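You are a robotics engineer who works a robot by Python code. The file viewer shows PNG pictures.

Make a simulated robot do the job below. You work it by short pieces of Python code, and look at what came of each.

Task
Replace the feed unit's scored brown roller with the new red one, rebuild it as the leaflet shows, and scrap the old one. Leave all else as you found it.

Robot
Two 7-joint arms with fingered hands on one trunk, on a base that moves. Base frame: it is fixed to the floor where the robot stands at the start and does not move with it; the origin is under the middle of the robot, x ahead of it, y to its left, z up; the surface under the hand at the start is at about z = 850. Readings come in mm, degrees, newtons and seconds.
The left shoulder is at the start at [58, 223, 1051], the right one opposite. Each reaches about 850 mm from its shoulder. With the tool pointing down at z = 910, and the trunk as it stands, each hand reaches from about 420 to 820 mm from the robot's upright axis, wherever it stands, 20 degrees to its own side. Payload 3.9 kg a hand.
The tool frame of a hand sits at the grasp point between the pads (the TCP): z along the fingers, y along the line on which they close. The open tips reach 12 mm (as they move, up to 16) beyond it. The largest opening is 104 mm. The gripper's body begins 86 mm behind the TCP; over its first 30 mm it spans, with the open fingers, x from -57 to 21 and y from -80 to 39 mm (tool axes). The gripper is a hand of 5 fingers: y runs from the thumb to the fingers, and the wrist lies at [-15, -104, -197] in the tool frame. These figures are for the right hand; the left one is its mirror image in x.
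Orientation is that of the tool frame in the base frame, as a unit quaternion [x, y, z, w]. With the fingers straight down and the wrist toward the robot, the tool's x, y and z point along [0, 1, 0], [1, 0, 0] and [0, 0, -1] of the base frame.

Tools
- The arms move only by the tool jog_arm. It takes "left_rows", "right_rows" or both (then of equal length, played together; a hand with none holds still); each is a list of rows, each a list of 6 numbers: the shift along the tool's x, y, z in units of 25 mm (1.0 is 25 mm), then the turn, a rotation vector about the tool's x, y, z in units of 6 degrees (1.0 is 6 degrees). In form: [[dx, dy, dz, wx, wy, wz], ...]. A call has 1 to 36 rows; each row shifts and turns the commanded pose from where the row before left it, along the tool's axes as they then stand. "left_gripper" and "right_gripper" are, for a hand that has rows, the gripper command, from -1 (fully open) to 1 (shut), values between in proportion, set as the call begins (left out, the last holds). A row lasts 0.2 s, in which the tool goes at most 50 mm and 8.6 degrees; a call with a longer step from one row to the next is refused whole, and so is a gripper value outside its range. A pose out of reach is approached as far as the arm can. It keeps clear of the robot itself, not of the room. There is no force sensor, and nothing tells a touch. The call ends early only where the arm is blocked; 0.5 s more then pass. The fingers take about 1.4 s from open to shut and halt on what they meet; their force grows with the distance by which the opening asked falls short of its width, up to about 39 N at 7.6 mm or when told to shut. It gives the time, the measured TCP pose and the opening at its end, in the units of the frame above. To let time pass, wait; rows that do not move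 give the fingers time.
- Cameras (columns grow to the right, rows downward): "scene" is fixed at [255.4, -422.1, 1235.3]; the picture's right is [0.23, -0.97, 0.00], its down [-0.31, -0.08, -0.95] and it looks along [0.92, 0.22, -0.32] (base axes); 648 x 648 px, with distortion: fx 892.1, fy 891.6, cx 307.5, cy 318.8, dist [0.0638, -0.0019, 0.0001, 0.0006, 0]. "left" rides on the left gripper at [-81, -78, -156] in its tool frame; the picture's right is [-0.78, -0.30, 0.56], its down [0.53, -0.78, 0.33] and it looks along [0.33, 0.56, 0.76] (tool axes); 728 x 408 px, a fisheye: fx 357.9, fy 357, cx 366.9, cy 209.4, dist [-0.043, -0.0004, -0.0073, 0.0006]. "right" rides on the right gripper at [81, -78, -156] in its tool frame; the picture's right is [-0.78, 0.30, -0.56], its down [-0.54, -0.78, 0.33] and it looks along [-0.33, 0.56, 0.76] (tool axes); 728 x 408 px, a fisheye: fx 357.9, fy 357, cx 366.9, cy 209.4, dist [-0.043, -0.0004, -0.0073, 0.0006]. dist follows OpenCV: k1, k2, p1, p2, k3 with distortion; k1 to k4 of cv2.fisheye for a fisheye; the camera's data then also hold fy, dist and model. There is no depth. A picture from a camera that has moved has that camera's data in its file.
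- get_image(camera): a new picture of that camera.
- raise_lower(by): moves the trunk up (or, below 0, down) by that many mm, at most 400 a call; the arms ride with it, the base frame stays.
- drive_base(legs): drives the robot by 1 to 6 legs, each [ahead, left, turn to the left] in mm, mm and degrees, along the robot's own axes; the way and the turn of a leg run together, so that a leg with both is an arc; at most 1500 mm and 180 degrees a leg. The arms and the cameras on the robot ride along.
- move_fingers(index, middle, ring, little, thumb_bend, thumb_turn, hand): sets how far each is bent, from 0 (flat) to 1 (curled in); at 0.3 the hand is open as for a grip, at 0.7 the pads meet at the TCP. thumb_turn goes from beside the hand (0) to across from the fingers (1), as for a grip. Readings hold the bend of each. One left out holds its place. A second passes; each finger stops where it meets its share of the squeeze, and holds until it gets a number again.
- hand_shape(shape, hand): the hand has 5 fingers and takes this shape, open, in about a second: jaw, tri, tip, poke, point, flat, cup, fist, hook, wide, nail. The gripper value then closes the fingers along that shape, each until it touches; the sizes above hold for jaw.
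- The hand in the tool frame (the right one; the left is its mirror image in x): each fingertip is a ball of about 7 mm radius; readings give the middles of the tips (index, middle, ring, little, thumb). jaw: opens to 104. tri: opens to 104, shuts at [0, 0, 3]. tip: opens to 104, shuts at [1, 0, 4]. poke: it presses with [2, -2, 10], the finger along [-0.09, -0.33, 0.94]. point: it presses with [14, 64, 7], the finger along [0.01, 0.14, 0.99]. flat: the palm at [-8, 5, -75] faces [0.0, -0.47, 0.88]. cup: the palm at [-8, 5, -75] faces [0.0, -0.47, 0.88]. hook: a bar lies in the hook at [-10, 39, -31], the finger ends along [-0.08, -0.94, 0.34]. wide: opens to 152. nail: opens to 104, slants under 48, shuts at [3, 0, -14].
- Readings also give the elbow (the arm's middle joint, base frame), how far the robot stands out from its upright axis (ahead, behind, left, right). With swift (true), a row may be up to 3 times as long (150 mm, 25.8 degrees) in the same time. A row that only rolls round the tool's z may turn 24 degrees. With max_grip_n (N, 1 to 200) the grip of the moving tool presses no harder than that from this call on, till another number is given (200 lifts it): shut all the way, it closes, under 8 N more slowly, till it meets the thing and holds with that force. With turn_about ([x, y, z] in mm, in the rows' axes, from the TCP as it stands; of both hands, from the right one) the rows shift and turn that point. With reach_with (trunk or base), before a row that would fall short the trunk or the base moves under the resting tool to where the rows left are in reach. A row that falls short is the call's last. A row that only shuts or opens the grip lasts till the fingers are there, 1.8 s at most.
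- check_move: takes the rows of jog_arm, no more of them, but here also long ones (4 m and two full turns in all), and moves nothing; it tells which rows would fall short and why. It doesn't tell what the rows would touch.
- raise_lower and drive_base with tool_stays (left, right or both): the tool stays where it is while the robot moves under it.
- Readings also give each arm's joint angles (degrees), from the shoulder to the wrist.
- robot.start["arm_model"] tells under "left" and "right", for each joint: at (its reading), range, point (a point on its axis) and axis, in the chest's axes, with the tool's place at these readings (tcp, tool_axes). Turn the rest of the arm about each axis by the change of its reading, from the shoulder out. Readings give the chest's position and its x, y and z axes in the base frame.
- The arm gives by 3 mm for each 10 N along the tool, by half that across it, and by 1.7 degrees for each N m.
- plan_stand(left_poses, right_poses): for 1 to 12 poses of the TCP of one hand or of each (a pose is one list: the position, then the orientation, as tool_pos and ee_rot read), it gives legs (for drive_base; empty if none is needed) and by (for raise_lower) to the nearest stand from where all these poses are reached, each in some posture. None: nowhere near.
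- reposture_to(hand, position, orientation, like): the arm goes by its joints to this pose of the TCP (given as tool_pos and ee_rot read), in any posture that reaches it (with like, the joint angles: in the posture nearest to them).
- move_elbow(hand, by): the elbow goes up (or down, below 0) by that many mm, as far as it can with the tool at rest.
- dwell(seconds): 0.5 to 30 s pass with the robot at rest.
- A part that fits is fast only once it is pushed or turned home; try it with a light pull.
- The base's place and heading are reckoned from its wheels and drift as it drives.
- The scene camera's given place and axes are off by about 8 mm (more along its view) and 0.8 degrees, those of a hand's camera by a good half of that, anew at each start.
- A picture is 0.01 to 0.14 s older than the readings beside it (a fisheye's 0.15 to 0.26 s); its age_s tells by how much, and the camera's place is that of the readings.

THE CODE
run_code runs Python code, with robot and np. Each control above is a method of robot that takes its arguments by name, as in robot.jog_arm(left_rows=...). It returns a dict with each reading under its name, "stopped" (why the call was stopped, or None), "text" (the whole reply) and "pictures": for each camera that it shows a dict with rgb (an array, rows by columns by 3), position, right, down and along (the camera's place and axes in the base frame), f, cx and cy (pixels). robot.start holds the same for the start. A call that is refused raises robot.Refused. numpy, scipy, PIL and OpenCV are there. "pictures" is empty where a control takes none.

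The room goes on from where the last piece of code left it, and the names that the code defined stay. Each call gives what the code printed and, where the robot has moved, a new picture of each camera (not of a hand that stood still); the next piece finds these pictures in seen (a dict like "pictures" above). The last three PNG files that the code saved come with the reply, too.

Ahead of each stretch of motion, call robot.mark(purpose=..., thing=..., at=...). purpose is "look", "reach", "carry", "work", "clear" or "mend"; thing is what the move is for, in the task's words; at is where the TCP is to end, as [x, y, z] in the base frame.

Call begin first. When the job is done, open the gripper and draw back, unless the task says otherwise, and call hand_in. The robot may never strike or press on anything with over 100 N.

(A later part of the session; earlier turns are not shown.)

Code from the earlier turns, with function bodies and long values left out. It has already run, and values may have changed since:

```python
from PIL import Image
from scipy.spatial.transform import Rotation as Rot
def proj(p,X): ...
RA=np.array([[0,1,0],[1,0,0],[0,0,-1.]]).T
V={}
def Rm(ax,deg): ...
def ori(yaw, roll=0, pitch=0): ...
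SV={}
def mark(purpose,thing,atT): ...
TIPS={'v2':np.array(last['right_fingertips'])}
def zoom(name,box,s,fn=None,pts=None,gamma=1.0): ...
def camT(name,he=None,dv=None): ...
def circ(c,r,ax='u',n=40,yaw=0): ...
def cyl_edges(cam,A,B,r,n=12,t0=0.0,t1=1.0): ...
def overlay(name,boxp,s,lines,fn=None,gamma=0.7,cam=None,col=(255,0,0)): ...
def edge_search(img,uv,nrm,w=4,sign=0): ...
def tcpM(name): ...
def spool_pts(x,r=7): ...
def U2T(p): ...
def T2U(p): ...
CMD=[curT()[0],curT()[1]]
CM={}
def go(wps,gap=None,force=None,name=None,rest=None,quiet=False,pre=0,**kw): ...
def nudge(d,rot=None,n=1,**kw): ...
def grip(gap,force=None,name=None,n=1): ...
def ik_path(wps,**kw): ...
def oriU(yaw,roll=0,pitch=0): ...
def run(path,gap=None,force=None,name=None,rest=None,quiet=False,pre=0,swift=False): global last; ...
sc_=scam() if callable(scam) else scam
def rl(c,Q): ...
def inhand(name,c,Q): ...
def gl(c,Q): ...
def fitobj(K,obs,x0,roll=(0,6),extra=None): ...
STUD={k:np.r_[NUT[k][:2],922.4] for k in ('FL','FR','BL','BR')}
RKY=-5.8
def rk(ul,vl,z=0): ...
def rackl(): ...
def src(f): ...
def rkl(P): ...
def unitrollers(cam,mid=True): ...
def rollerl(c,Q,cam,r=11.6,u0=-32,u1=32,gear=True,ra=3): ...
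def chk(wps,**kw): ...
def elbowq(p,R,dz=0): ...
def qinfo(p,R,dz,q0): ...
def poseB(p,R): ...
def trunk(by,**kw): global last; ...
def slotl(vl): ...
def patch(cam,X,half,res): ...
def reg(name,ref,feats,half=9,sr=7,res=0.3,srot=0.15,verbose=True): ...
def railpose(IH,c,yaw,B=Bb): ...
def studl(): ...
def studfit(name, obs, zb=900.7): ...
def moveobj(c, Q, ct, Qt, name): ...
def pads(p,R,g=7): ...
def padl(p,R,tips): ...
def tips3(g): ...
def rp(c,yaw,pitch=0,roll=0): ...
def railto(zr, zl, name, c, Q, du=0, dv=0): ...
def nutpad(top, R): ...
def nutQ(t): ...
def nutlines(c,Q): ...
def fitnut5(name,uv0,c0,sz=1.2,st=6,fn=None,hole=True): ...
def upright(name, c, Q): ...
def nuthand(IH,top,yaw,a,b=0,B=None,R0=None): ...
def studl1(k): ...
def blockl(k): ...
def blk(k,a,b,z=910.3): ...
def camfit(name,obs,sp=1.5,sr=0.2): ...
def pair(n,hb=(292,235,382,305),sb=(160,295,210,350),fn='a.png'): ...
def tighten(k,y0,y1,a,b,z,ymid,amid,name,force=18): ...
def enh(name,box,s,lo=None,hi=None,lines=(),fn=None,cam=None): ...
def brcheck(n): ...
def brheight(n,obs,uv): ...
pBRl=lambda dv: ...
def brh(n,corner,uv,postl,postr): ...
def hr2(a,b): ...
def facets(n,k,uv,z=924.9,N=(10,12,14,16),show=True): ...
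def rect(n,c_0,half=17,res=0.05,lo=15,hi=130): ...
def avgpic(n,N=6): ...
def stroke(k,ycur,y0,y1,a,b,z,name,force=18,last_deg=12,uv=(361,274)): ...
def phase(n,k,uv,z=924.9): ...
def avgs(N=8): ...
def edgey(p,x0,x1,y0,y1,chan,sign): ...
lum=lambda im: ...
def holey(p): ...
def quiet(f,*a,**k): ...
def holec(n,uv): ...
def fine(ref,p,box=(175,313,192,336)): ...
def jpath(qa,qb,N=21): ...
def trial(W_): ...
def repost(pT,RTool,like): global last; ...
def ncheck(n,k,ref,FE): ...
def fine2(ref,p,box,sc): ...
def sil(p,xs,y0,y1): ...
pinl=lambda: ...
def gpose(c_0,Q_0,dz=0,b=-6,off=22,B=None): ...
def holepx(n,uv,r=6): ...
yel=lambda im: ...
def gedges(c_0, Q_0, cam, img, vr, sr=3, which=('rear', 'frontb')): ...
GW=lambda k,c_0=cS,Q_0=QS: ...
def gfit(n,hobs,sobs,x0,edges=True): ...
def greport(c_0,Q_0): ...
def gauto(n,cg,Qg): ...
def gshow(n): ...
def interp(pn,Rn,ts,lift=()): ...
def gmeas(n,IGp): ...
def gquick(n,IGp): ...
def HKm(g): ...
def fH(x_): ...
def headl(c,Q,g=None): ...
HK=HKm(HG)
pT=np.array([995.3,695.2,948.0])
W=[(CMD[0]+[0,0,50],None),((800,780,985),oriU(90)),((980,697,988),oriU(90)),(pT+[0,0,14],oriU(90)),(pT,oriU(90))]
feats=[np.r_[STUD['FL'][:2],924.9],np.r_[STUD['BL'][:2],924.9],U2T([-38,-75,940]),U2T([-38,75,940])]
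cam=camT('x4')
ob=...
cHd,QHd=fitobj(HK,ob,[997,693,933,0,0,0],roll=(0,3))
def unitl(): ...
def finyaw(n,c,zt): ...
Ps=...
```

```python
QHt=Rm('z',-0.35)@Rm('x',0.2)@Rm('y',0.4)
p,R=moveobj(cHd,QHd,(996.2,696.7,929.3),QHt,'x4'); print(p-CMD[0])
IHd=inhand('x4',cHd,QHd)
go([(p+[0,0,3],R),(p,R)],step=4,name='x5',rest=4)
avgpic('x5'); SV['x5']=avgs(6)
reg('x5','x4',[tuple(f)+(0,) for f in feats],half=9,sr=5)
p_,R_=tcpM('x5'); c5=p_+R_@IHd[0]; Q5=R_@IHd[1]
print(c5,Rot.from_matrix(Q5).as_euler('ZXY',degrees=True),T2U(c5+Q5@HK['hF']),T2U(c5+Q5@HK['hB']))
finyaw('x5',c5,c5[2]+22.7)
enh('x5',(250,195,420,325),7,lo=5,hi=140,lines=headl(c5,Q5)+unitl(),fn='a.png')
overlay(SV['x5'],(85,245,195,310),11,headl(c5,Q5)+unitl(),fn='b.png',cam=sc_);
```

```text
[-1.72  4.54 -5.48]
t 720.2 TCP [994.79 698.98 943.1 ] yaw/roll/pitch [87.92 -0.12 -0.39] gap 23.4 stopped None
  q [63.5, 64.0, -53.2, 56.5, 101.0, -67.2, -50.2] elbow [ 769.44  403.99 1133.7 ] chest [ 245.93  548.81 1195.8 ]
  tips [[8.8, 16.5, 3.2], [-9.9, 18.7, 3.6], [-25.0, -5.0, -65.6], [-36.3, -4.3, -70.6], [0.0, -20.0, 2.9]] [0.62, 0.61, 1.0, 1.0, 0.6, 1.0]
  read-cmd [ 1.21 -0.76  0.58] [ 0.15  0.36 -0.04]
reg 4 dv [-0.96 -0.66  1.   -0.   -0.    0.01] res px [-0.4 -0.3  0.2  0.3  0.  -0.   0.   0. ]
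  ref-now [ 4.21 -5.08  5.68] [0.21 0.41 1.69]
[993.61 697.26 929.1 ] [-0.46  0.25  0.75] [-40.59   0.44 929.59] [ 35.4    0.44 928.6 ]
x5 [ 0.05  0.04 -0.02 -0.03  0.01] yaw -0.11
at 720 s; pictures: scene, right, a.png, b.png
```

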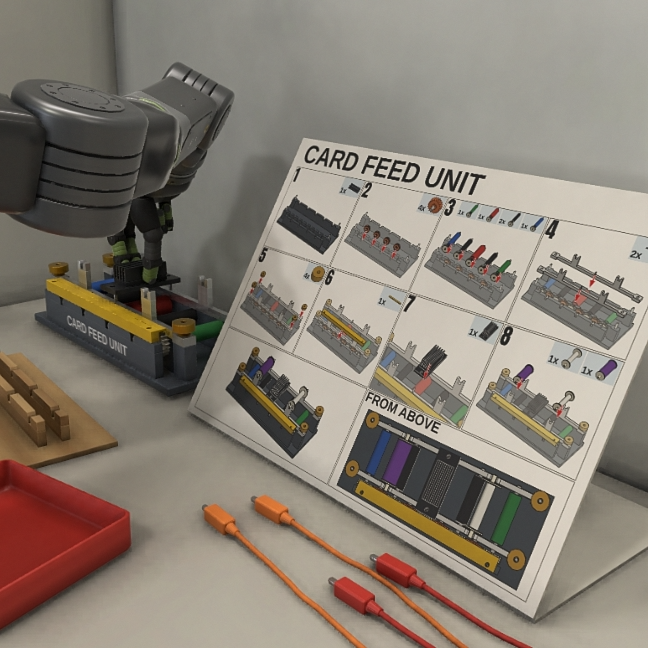

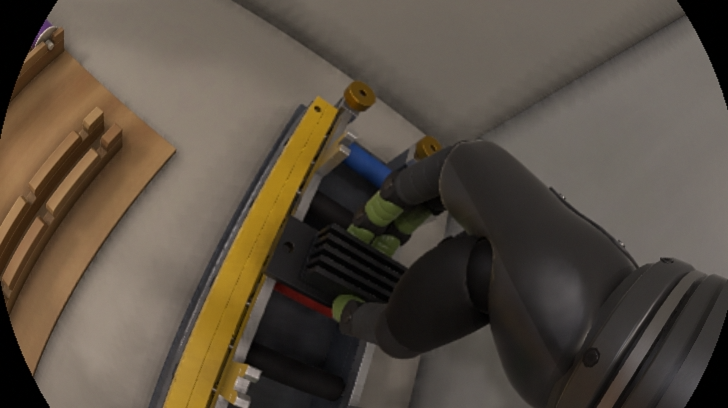

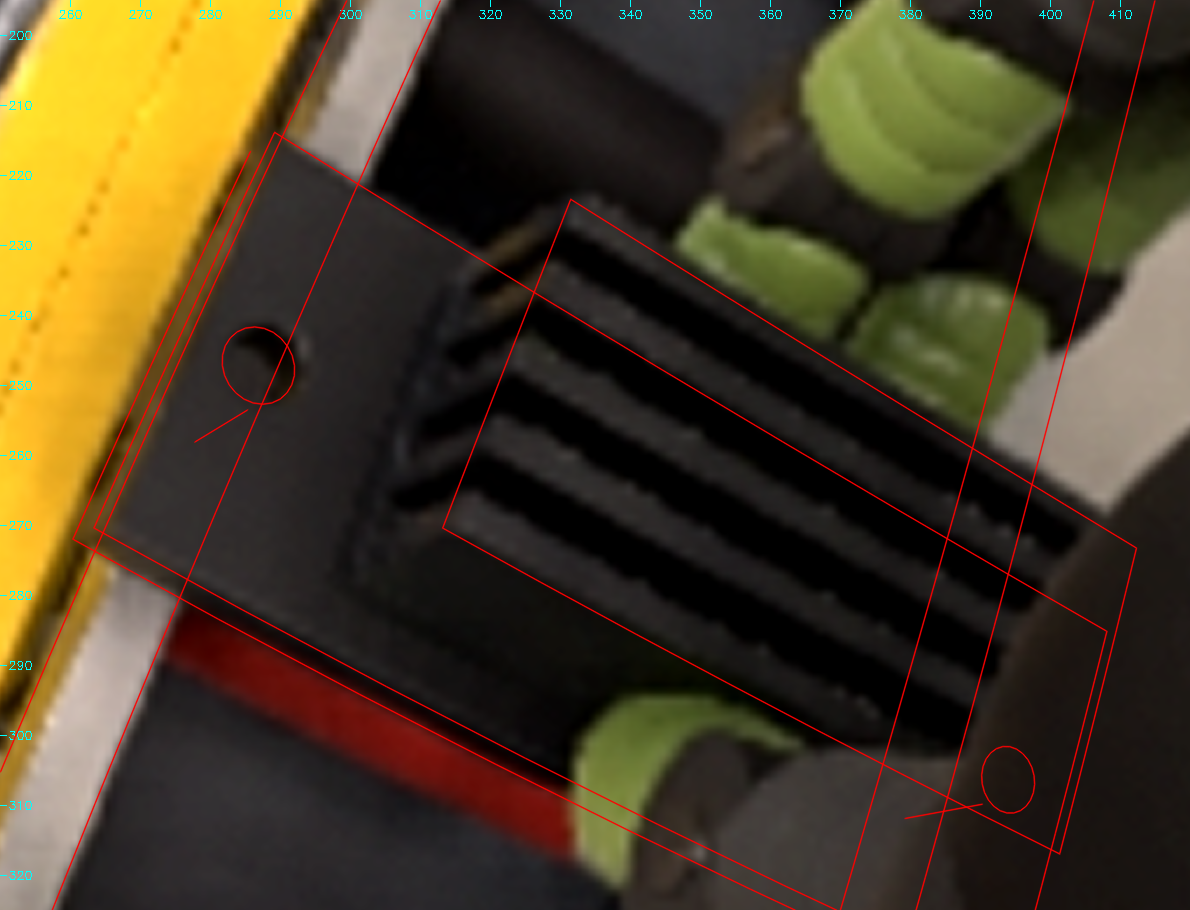

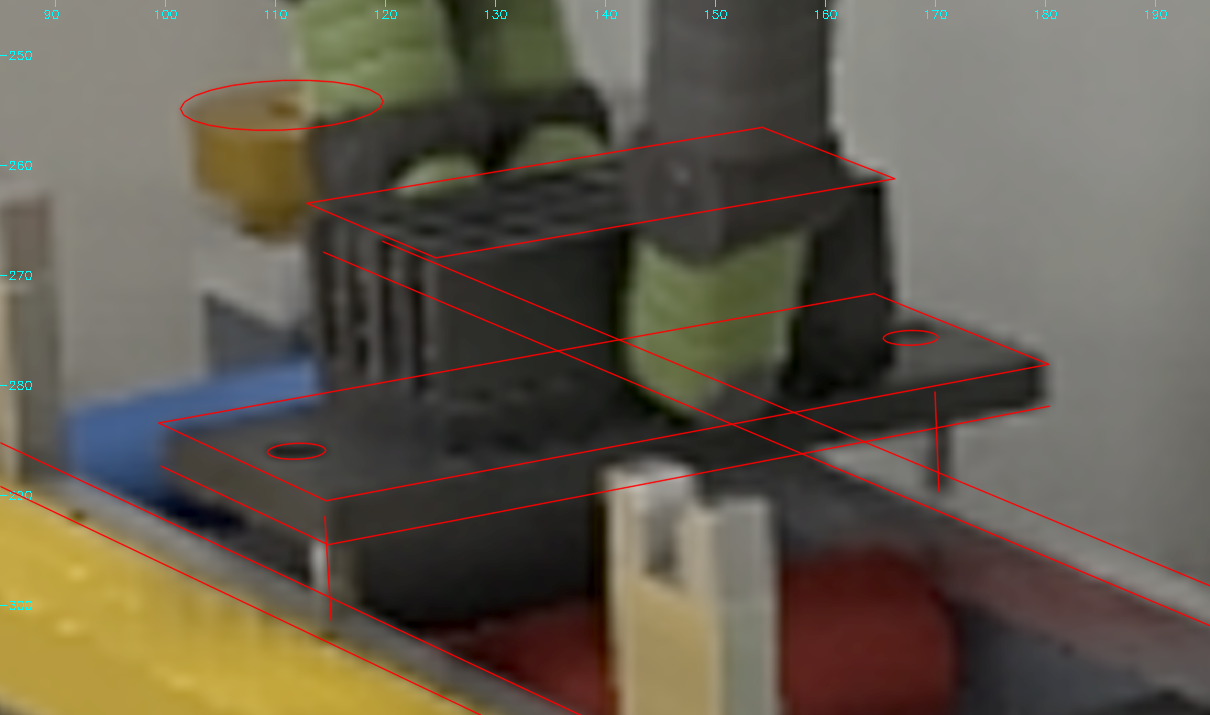

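```python
nudge([2.5,-0.2,-1.0],n=2,name='x6',rest=3)
def hq(n,ref='x4'):
    avgpic(n); SV[n]=avgs(6)
    reg(n,ref,[tuple(f)+(0,) for f in feats],half=9,sr=5,verbose=False)
    p_,R_=tcpM(n); c5=p_+R_@IHd[0]; Q5=R_@IHd[1]
    print(c5,Rot.from_matrix(Q5).as_euler('ZXY',degrees=True),T2U(c5+Q5@HK['hF']),T2U(c5+Q5@HK['hB']))
    finyaw(n,c5,c5[2]+22.7)
    enh(n,(250,195,420,325),6,lo=5,hi=140,lines=headl(c5,Q5)+unitl(),fn='a.png')
    overlay(SV[n],(85,250,195,315),10,headl(c5,Q5)+unitl(),fn='b.png',cam=sc_)
    return c5,Q5
c5,Q5=hq('x6')
```

```text
t 721.3 TCP [996.43 697.68 943.1 ] yaw/roll/pitch [87.92 -0.01 -0.36] gap 23.4 stopped None
  q [63.9, 63.4, -53.2, 55.1, 100.9, -67.5, -51.0] elbow [ 764.74  407.05 1133.1 ] chest [ 245.93  548.81 1195.8 ]
  tips [[8.8, 16.5, 3.2], [-9.9, 18.7, 3.6], [-25.0, -5.0, -65.6], [-36.3, -4.3, -70.6], [0.0, -20.0, 2.9]] [0.62, 0.61, 1.0, 1.0, 0.6, 1.0]
  read-cmd [ 0.35 -1.85  1.58] [ 0.26  0.39 -0.04]
[996.85 697.5  928.33] [-0.34  0.34  0.81] [-37.35   0.62 928.86] [ 38.65   0.78 927.79]
x6 [ 0.01  0.03 -0.02 -0.02  0.04] yaw 0.01
at 721 s; pictures: scene, a.png, b.png
```

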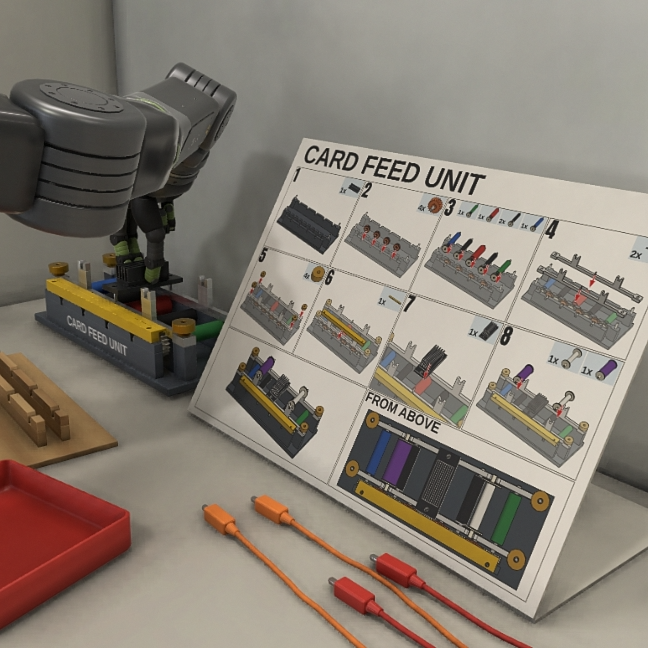

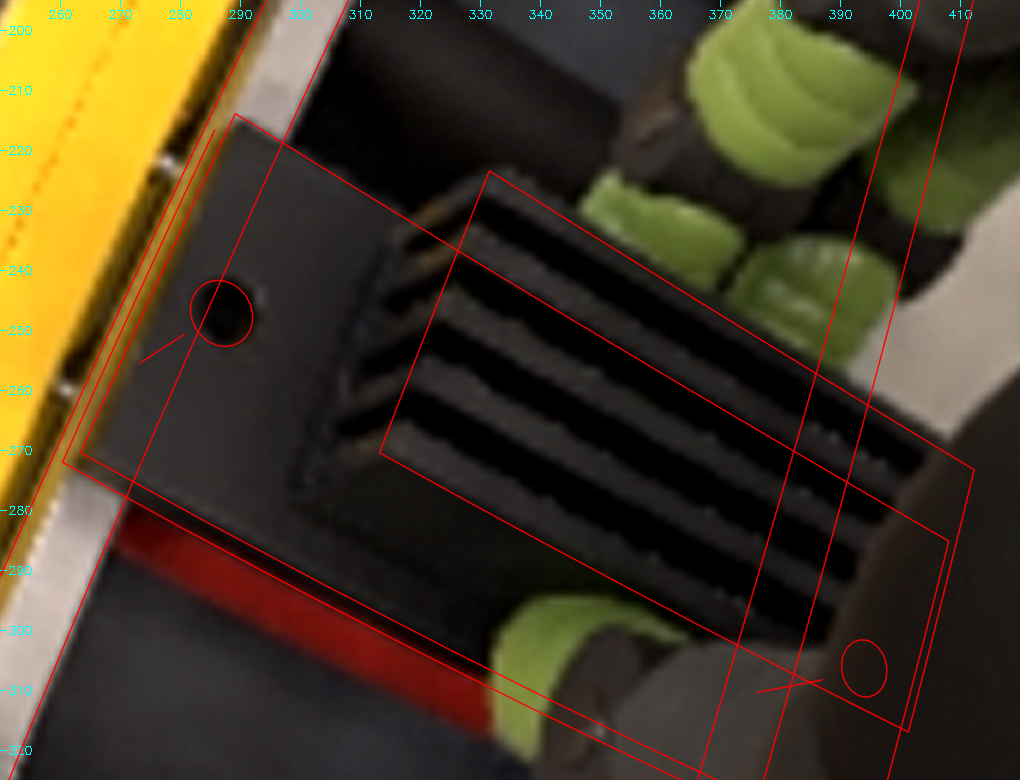

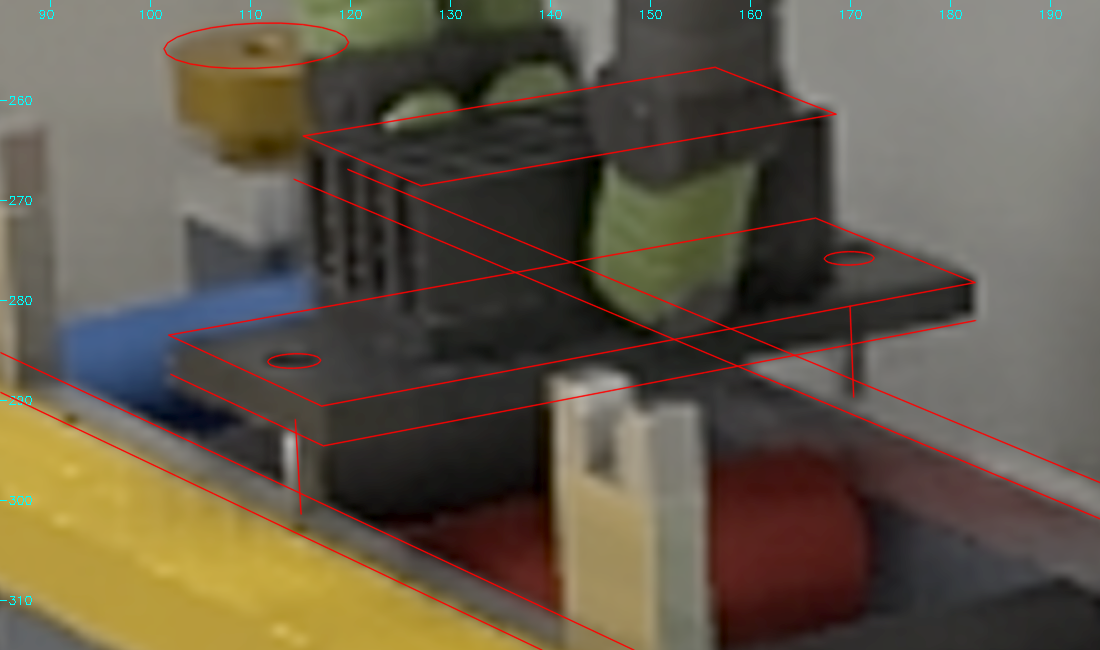

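```python
run([(CMD[0]+np.array(d),CMD[1]) for d in ([-0.4,-0.5,-1.5],[-0.5,-0.6,-3.5],[-0.5,-0.6,-5.5],[-0.5,-0.6,-8])],name='x7',rest=3)
c5,Q5=hq('x7')
```

```text
t 722.8 TCP [997.45 699.37 936.5 ] yaw/roll/pitch [87.92 -0.01 -0.36] gap 23.4 stopped None
  q [63.2, 63.1, -53.0, 54.6, 101.1, -66.9, -51.6] elbow [ 766.74  408.2  1132.8 ] chest [ 245.71  548.78 1195.8 ]
  tips [[8.8, 16.5, 3.2], [-9.9, 18.7, 3.6], [-25.0, -5.0, -65.6], [-36.3, -4.3, -70.6], [0.0, -20.0, 2.9]] [0.62, 0.61, 1.0, 1.0, 0.6, 1.0]
  read-cmd [1.87 0.43 2.98] [ 0.26  0.39 -0.04]
[997.02 697.51 921.44] [-0.36  0.34  0.82] [-37.18   0.65 921.99] [ 38.81   0.78 920.9 ]
x7 [ 0.05  0.03 -0.02 -0.03 -0.11] yaw -0.27
at 723 s; pictures: scene, right, a.png, b.png
```

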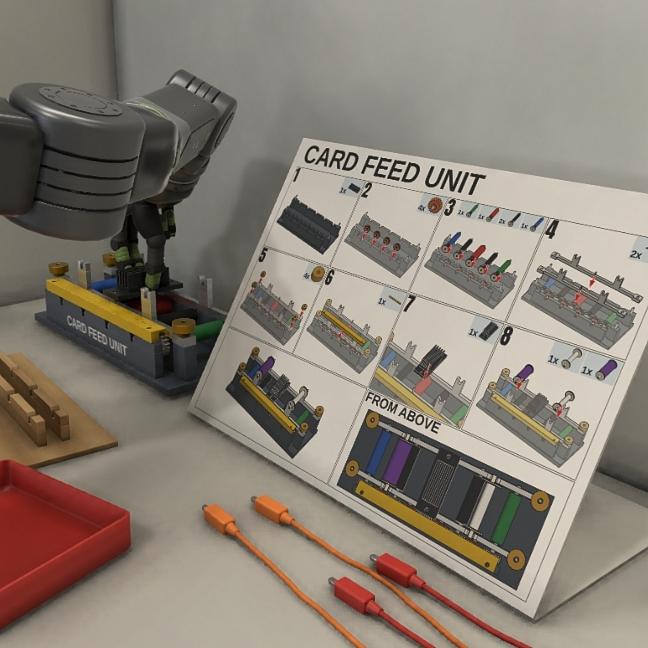

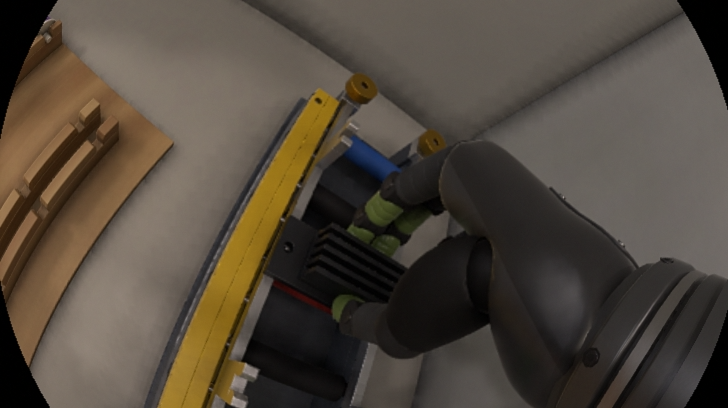

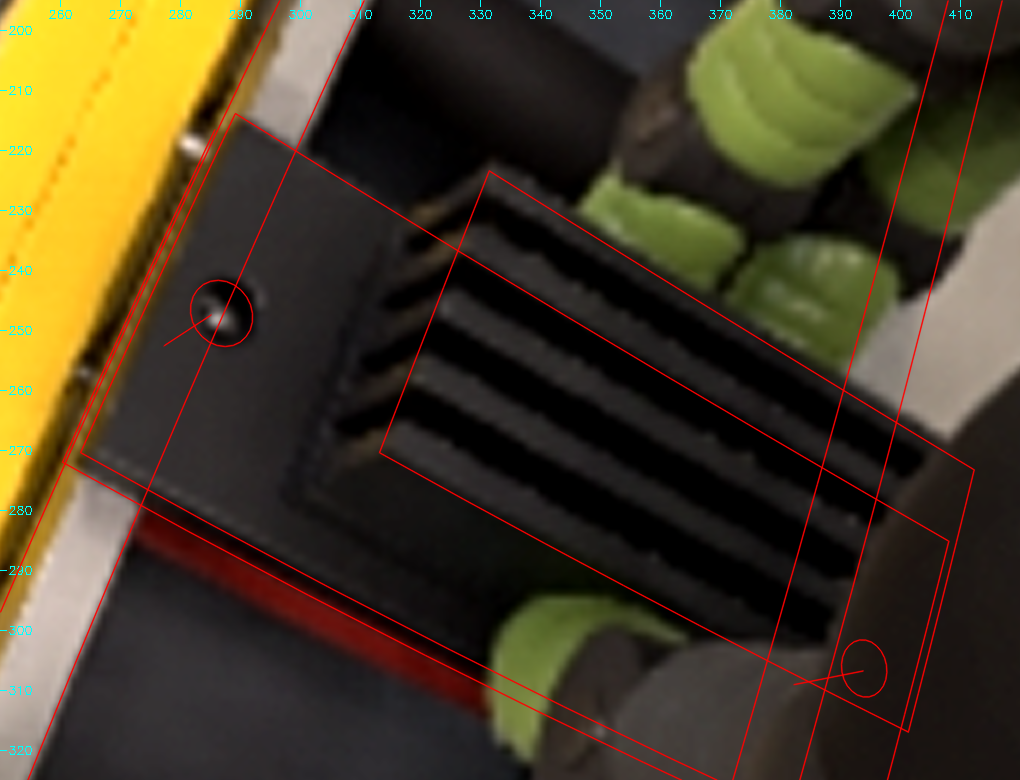

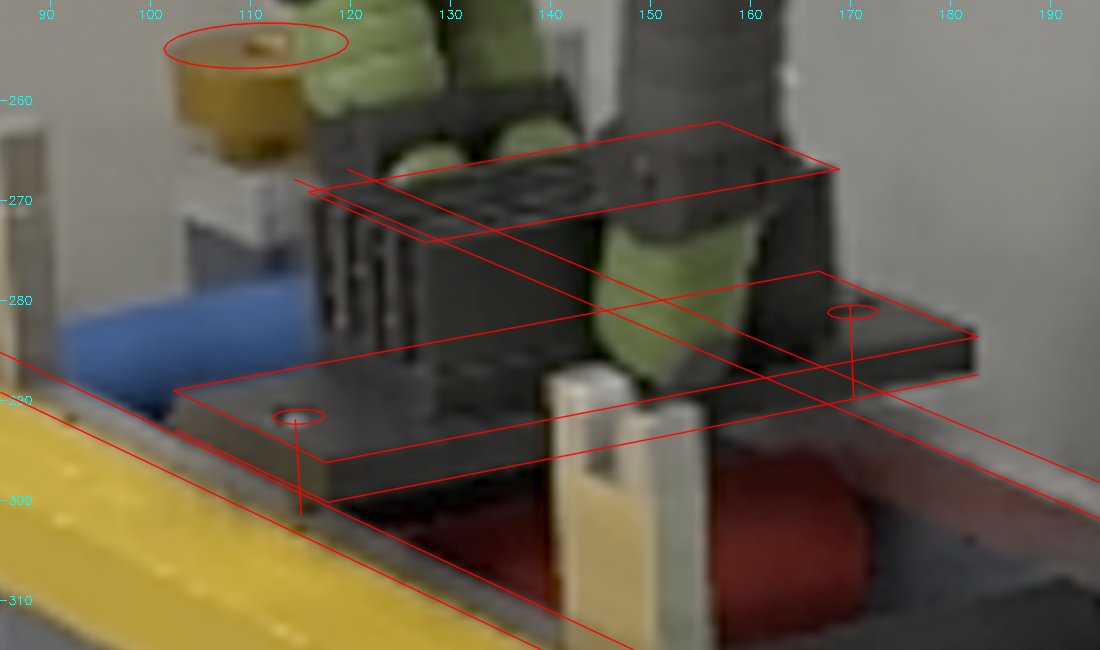

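```python
nudge([-0.5,-0.5,-7.0],n=3,name='x8',rest=3)
c5,Q5=hq('x8')
Image.fromarray(np.hstack([zoom(SV[n],(90,262,190,312),8,gamma=0.6) for n in ('h1','x8')])).save('c.png')
```

```text
t 724.5 TCP [996.26 696.71 930.1 ] yaw/roll/pitch [87.81 -0.14 -0.76] gap 23.0 stopped None
  q [62.1, 63.4, -52.9, 55.3, 101.1, -65.8, -51.8] elbow [ 766.47  406.67 1130.5 ] chest [ 245.41  548.69 1195.8 ]
  tips [[8.8, 18.1, 4.4], [-9.1, 18.8, 4.0], [-24.6, -5.5, -64.1], [-36.5, -6.4, -69.5], [0.0, -20.0, 2.9]] [0.62, 0.61, 1.0, 1.0, 0.6, 1.0]
  read-cmd [ 1.17 -1.73  3.58] [ 0.14 -0.   -0.15]
[996.71 696.39 915.88] [-0.47  0.26  0.37] [-37.49  -0.39 916.13] [ 38.51  -0.41 915.64]
x8 [ 0.17  0.05 -0.02 -0.1  -0.26] yaw -0.73
at 725 s; pictures: scene, right, a.png, b.png, c.png
```

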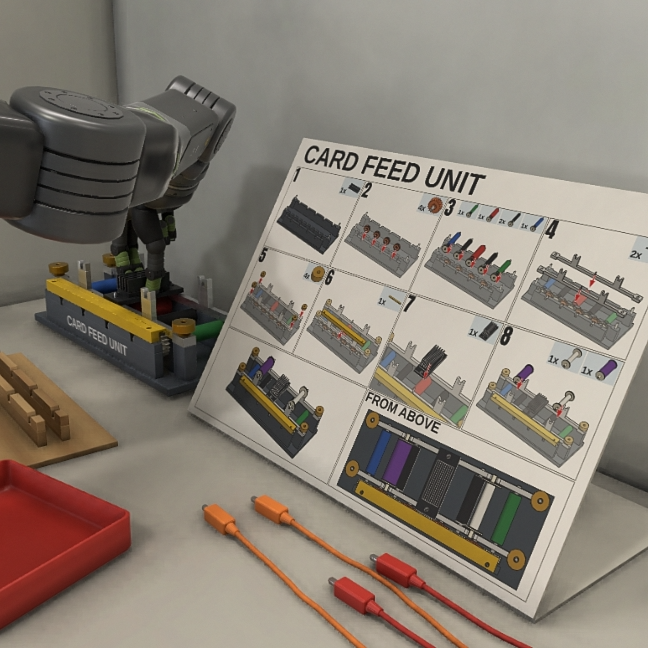

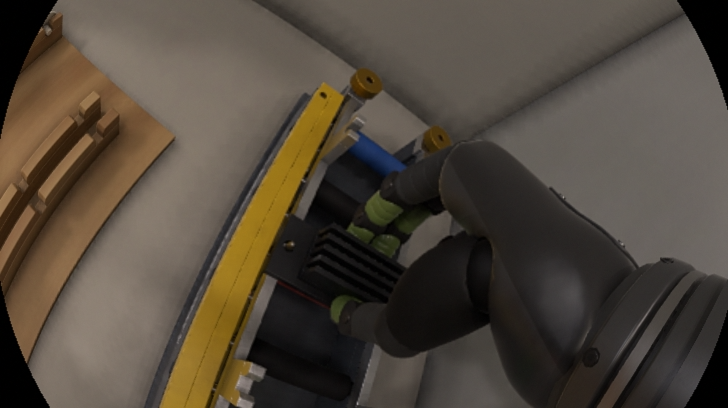

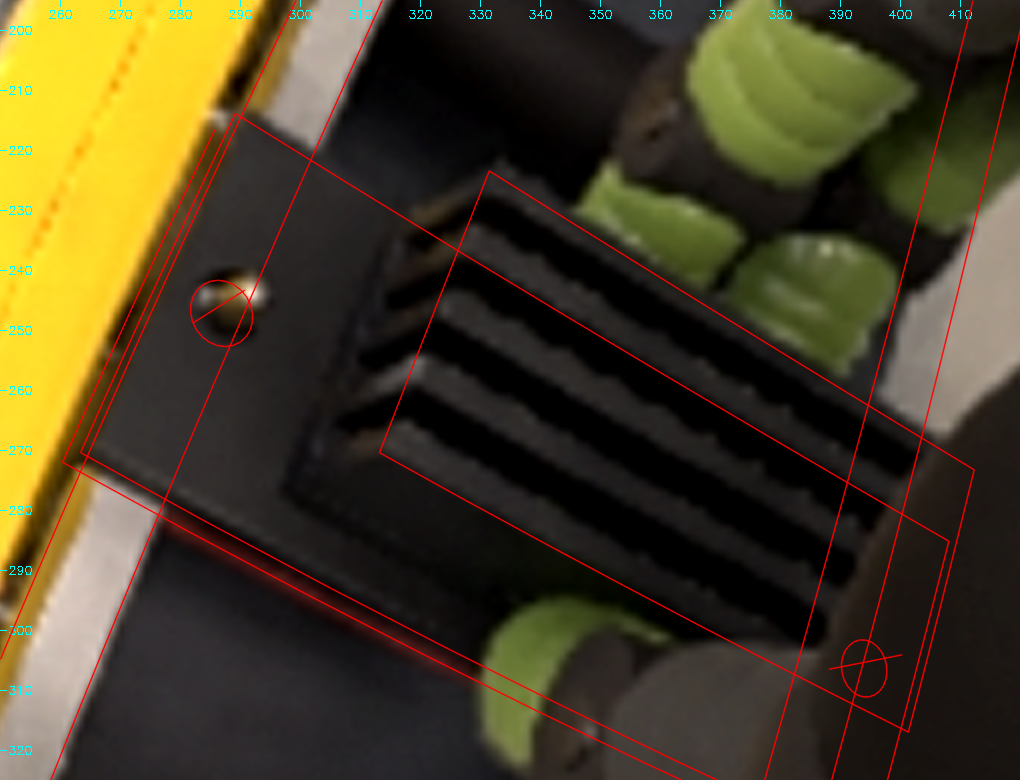

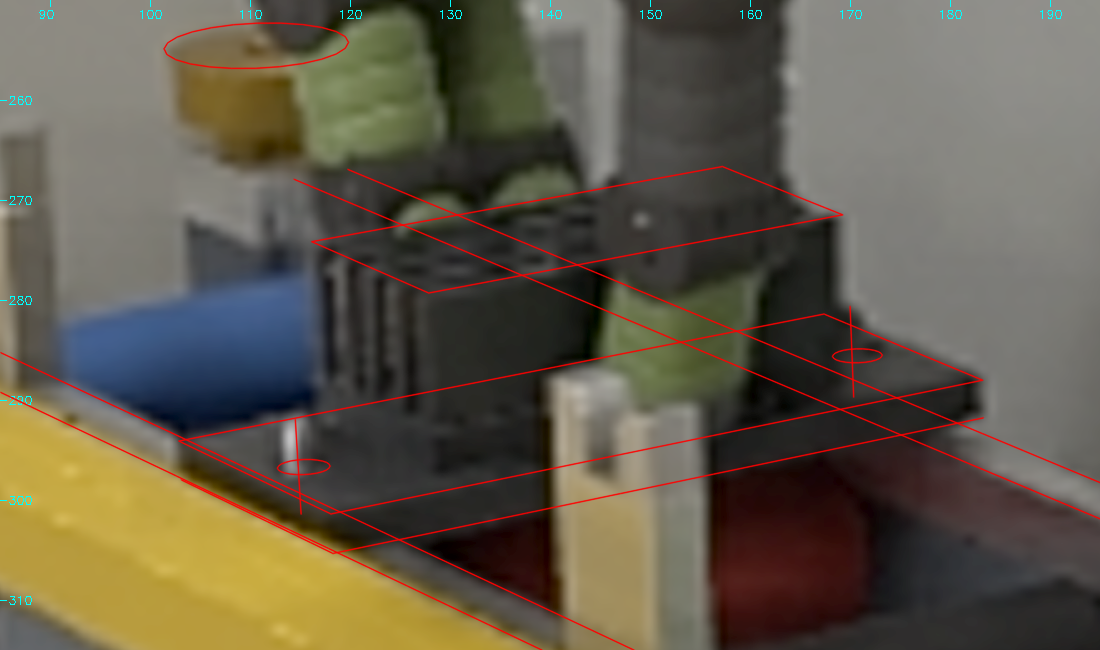

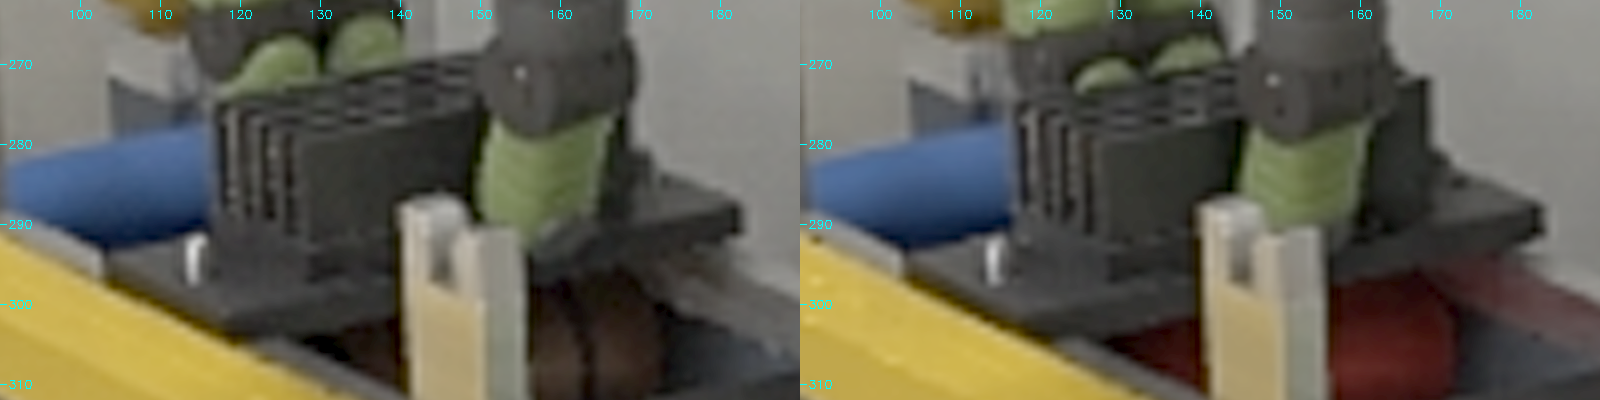

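```python
for n in ['p0','p1','p1b','p2','p3','p4','p5','w1','w2','w3','w4','w5','w6','j6']:
    if n in V:
        p,R=tcpM(n); print(n,p.round(1),Rot.from_matrix(R@RA.T).as_euler('zxy',degrees=True).round(1), TIPS[n][[0,1,4]].round(1).tolist() if n in TIPS else None)
a=np.vstack([np.hstack([V[n][0]['rgb'] for n in r]) for r in (('p0','p1'),('p2','p3'),('p4','p5'))])
Image.fromarray(a).save('a.png')
a=np.vstack([np.hstack([V[n][0]['rgb'] for n in r]) for r in (('w1','w2'),('w3','w4'),('w6','j6'))])
Image.fromarray(a).save('b.png')
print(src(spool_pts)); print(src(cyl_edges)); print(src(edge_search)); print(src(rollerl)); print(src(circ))
```

```text
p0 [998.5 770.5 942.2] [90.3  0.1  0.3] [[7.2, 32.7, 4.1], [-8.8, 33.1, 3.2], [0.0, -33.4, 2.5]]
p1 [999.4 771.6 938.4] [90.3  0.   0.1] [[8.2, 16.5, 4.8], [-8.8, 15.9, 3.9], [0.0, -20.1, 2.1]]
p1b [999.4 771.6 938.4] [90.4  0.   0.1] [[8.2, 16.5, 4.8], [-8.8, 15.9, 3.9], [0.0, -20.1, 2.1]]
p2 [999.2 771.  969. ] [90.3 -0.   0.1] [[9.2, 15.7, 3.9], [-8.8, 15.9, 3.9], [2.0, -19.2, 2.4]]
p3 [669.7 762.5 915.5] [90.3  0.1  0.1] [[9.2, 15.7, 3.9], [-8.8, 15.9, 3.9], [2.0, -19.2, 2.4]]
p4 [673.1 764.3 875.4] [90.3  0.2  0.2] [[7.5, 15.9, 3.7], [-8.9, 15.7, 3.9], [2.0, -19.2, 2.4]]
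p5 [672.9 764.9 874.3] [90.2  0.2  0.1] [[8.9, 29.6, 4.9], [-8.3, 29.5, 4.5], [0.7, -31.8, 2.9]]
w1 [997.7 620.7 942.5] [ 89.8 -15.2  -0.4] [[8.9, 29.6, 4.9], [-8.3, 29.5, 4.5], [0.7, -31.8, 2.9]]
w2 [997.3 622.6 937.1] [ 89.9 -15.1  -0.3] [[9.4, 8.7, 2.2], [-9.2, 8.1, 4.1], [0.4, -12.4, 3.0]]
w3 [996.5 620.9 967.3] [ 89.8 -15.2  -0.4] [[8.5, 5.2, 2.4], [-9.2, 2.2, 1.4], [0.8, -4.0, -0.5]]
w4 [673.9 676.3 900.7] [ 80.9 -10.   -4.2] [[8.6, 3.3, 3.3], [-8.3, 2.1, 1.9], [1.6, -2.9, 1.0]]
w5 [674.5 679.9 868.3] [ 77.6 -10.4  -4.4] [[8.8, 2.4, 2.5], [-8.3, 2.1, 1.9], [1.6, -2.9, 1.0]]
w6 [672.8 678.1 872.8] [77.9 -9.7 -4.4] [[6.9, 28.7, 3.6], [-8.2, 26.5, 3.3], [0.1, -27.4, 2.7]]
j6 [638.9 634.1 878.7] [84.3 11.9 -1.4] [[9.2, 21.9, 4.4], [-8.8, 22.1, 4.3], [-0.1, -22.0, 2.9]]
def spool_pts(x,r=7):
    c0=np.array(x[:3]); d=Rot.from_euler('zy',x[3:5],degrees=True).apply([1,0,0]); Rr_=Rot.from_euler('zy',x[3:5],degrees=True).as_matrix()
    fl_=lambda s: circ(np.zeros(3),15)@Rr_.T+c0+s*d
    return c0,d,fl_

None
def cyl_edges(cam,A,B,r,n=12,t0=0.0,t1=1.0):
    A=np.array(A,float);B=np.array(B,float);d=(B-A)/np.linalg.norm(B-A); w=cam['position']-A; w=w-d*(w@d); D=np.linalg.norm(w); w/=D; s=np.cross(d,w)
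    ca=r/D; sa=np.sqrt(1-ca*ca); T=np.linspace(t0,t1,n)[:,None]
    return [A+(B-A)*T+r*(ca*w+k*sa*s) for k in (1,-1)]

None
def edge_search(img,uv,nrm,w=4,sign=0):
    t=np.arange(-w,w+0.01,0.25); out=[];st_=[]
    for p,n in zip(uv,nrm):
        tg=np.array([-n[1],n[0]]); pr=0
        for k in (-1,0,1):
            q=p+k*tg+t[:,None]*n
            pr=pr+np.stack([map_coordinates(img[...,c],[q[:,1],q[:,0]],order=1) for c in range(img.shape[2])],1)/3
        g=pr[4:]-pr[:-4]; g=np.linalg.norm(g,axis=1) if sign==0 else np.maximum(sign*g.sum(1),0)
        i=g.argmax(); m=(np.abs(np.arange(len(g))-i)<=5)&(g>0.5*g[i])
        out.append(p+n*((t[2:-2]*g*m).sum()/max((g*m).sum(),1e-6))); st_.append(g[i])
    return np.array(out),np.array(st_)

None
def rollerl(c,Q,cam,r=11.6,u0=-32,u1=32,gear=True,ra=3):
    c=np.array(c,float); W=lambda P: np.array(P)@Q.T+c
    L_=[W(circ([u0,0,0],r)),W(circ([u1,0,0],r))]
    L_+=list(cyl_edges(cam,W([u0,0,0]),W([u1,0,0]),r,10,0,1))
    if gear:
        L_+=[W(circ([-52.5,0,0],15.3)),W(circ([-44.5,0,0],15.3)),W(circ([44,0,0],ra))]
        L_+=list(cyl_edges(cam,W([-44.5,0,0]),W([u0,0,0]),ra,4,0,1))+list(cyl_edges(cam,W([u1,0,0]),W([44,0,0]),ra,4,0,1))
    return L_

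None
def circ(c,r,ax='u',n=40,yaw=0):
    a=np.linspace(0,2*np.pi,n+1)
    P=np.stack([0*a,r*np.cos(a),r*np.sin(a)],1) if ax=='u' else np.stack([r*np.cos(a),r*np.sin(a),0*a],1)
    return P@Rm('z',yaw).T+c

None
at 725 s; pictures: a.png, b.png
```

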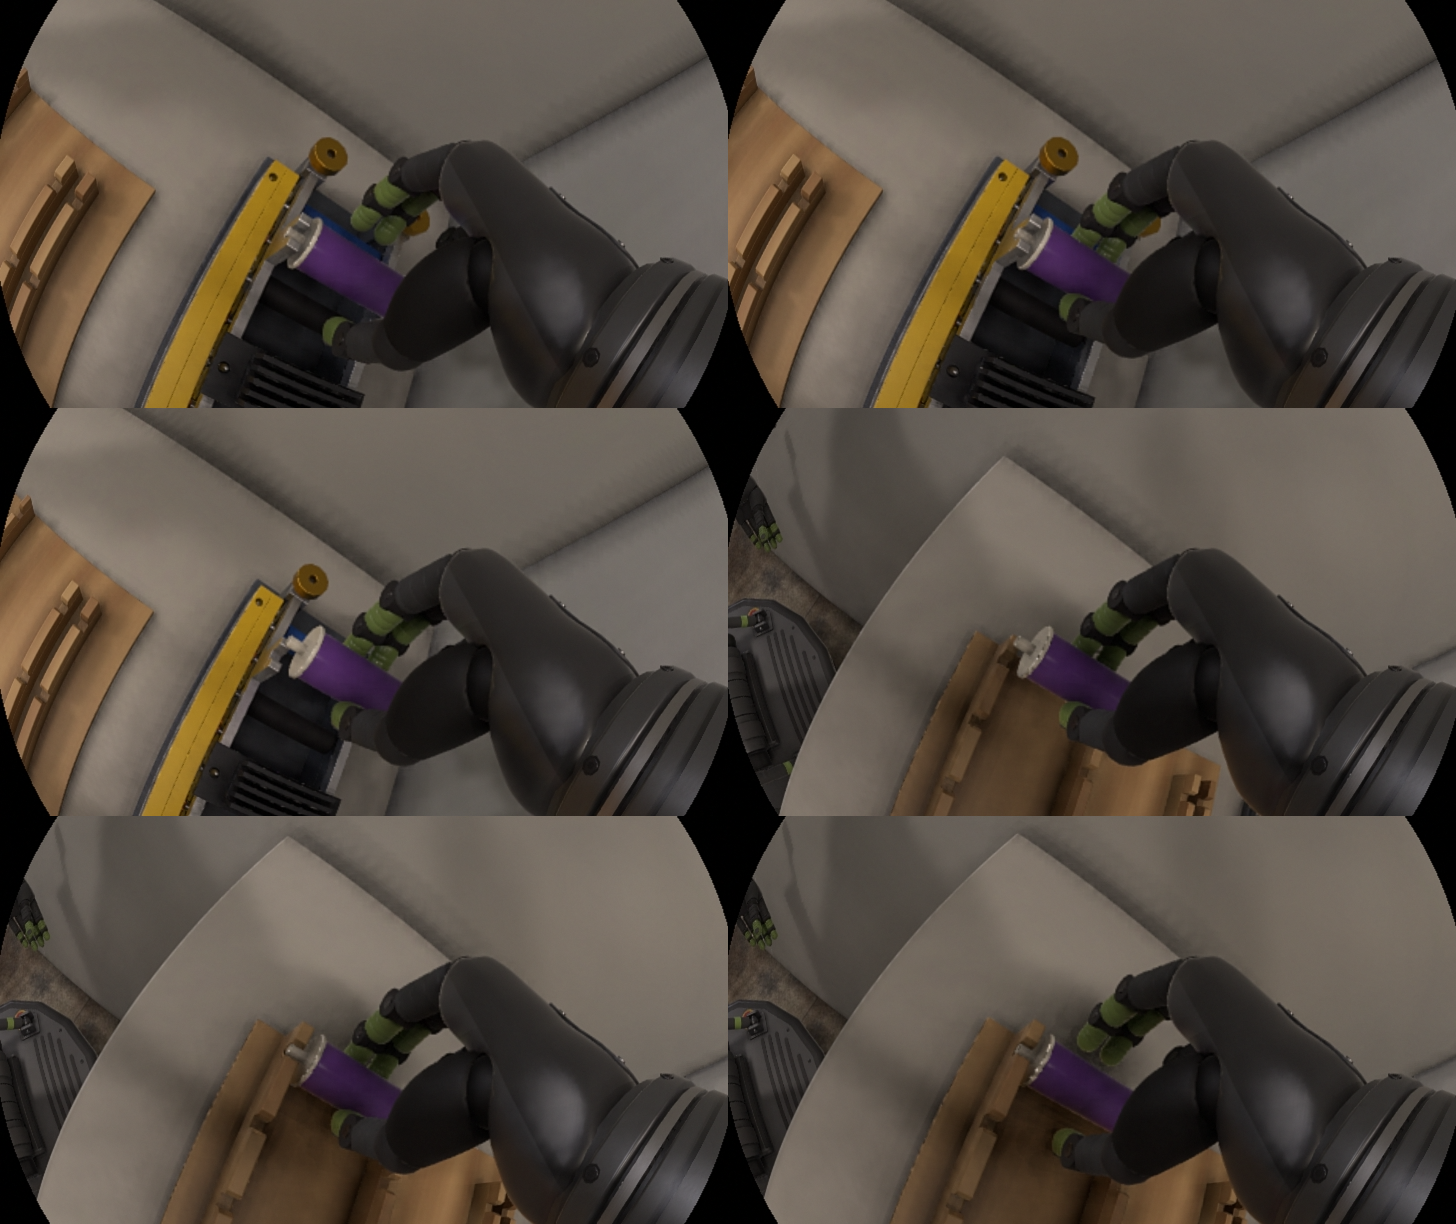

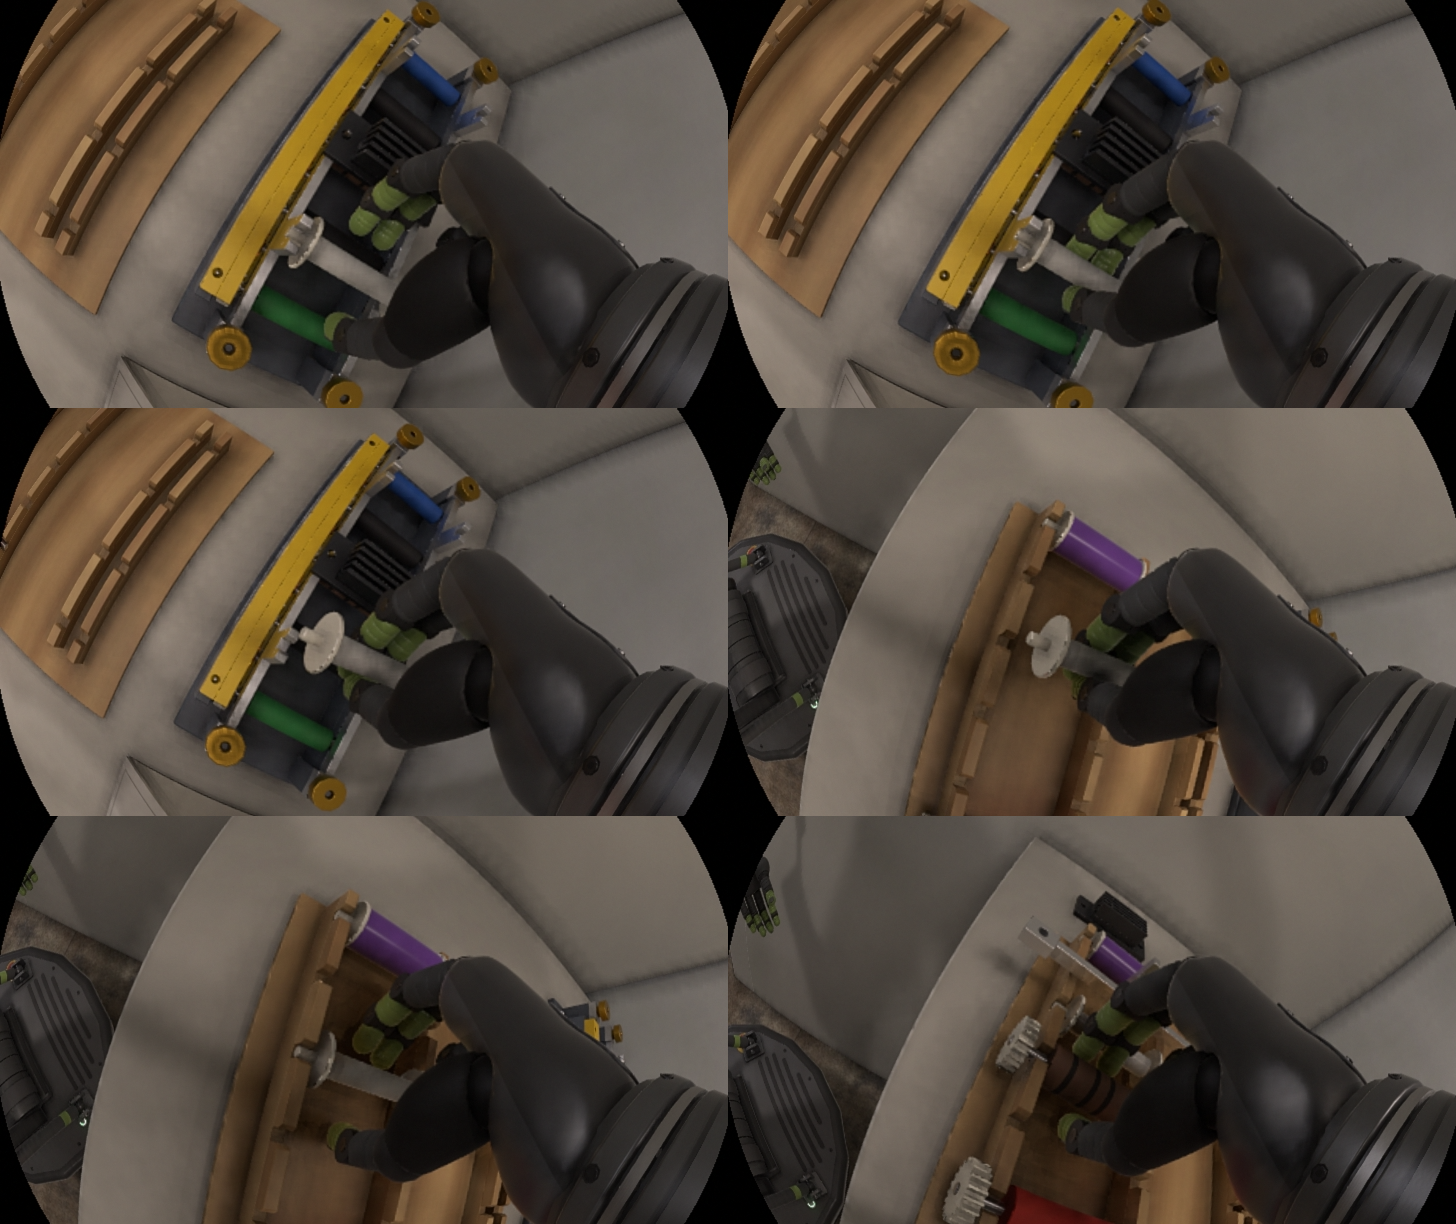

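```python
p1=CMD[0]+[0,0,48]
mark('clear','head',p1)
grip(44,22,n=2) if False else None
go([(p1,None)],gap=44,pre=3,endstep=25,quiet=True)
cP=rk(671.5,765,875)
W=[((900,712,990),ori(87)),((690,750,950),ori(84.2)),(cP+[0,-1,26],ori(84.2))]
ik_path(W)
mark('reach','purple spool',cP+[0,0,4])
go(W,name='y0',rest=4,startstep=25)
avgpic('y0'); SV['y0']=avgs(6)
def spooll(c,Q,cam,r=13,hl=33,ax=44):
    c=np.array(c,float); Wd=lambda P: np.array(P)@Q.T+c
    L_=[Wd(circ([-hl,0,0],15)),Wd(circ([hl,0,0],15)),Wd(circ([-ax,0,0],3))]
    L_+=list(cyl_edges(cam,Wd([-31,0,0]),Wd([31,0,0]),r,10,0,1))+list(cyl_edges(cam,Wd([-ax,0,0]),Wd([-hl,0,0]),3,4,0,1))
    return L_
QP=Rm('z',RKY)
overlay('y0',(235,205,415,345),6,spooll(cP,QP,camT('y0'))+slotl(765),fn='a.png')
Image.fromarray(np.hstack([zoom(SV[n],(90,262,190,312),8,gamma=0.6) for n in ('h1','y0')])).save('c.png')
```

```text
13 rows; leaflet 91 wall 71 ikerr 0.0 end q [ 48.  69. -64. 128.  51. -55.  33.] elbow [ 753.  360. 1117.]
t 730.5 TCP [658.52 755.07 905.9 ] yaw/roll/pitch [84.3  0.   0. ] gap 43.4 stopped None
  q [50.3, 69.9, -64.4, 129.2, 52.1, -55.4, 33.1] elbow [ 755.03  361.38 1117.1 ] chest [ 244.64  548.03 1198.5 ]
  tips [[9.4, 29.1, 4.5], [-8.2, 29.0, 4.3], [-25.0, -7.2, -55.9], [-35.9, -7.7, -61.5], [0.4, -30.3, 2.7]] [0.53, 0.53, 0.95, 0.96, 0.53, 1.0]
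  read-cmd [-1.67  0.79  4.9 ] [0.  0.  0.1]
at 731 s; pictures: scene, right, a.png, c.png
```

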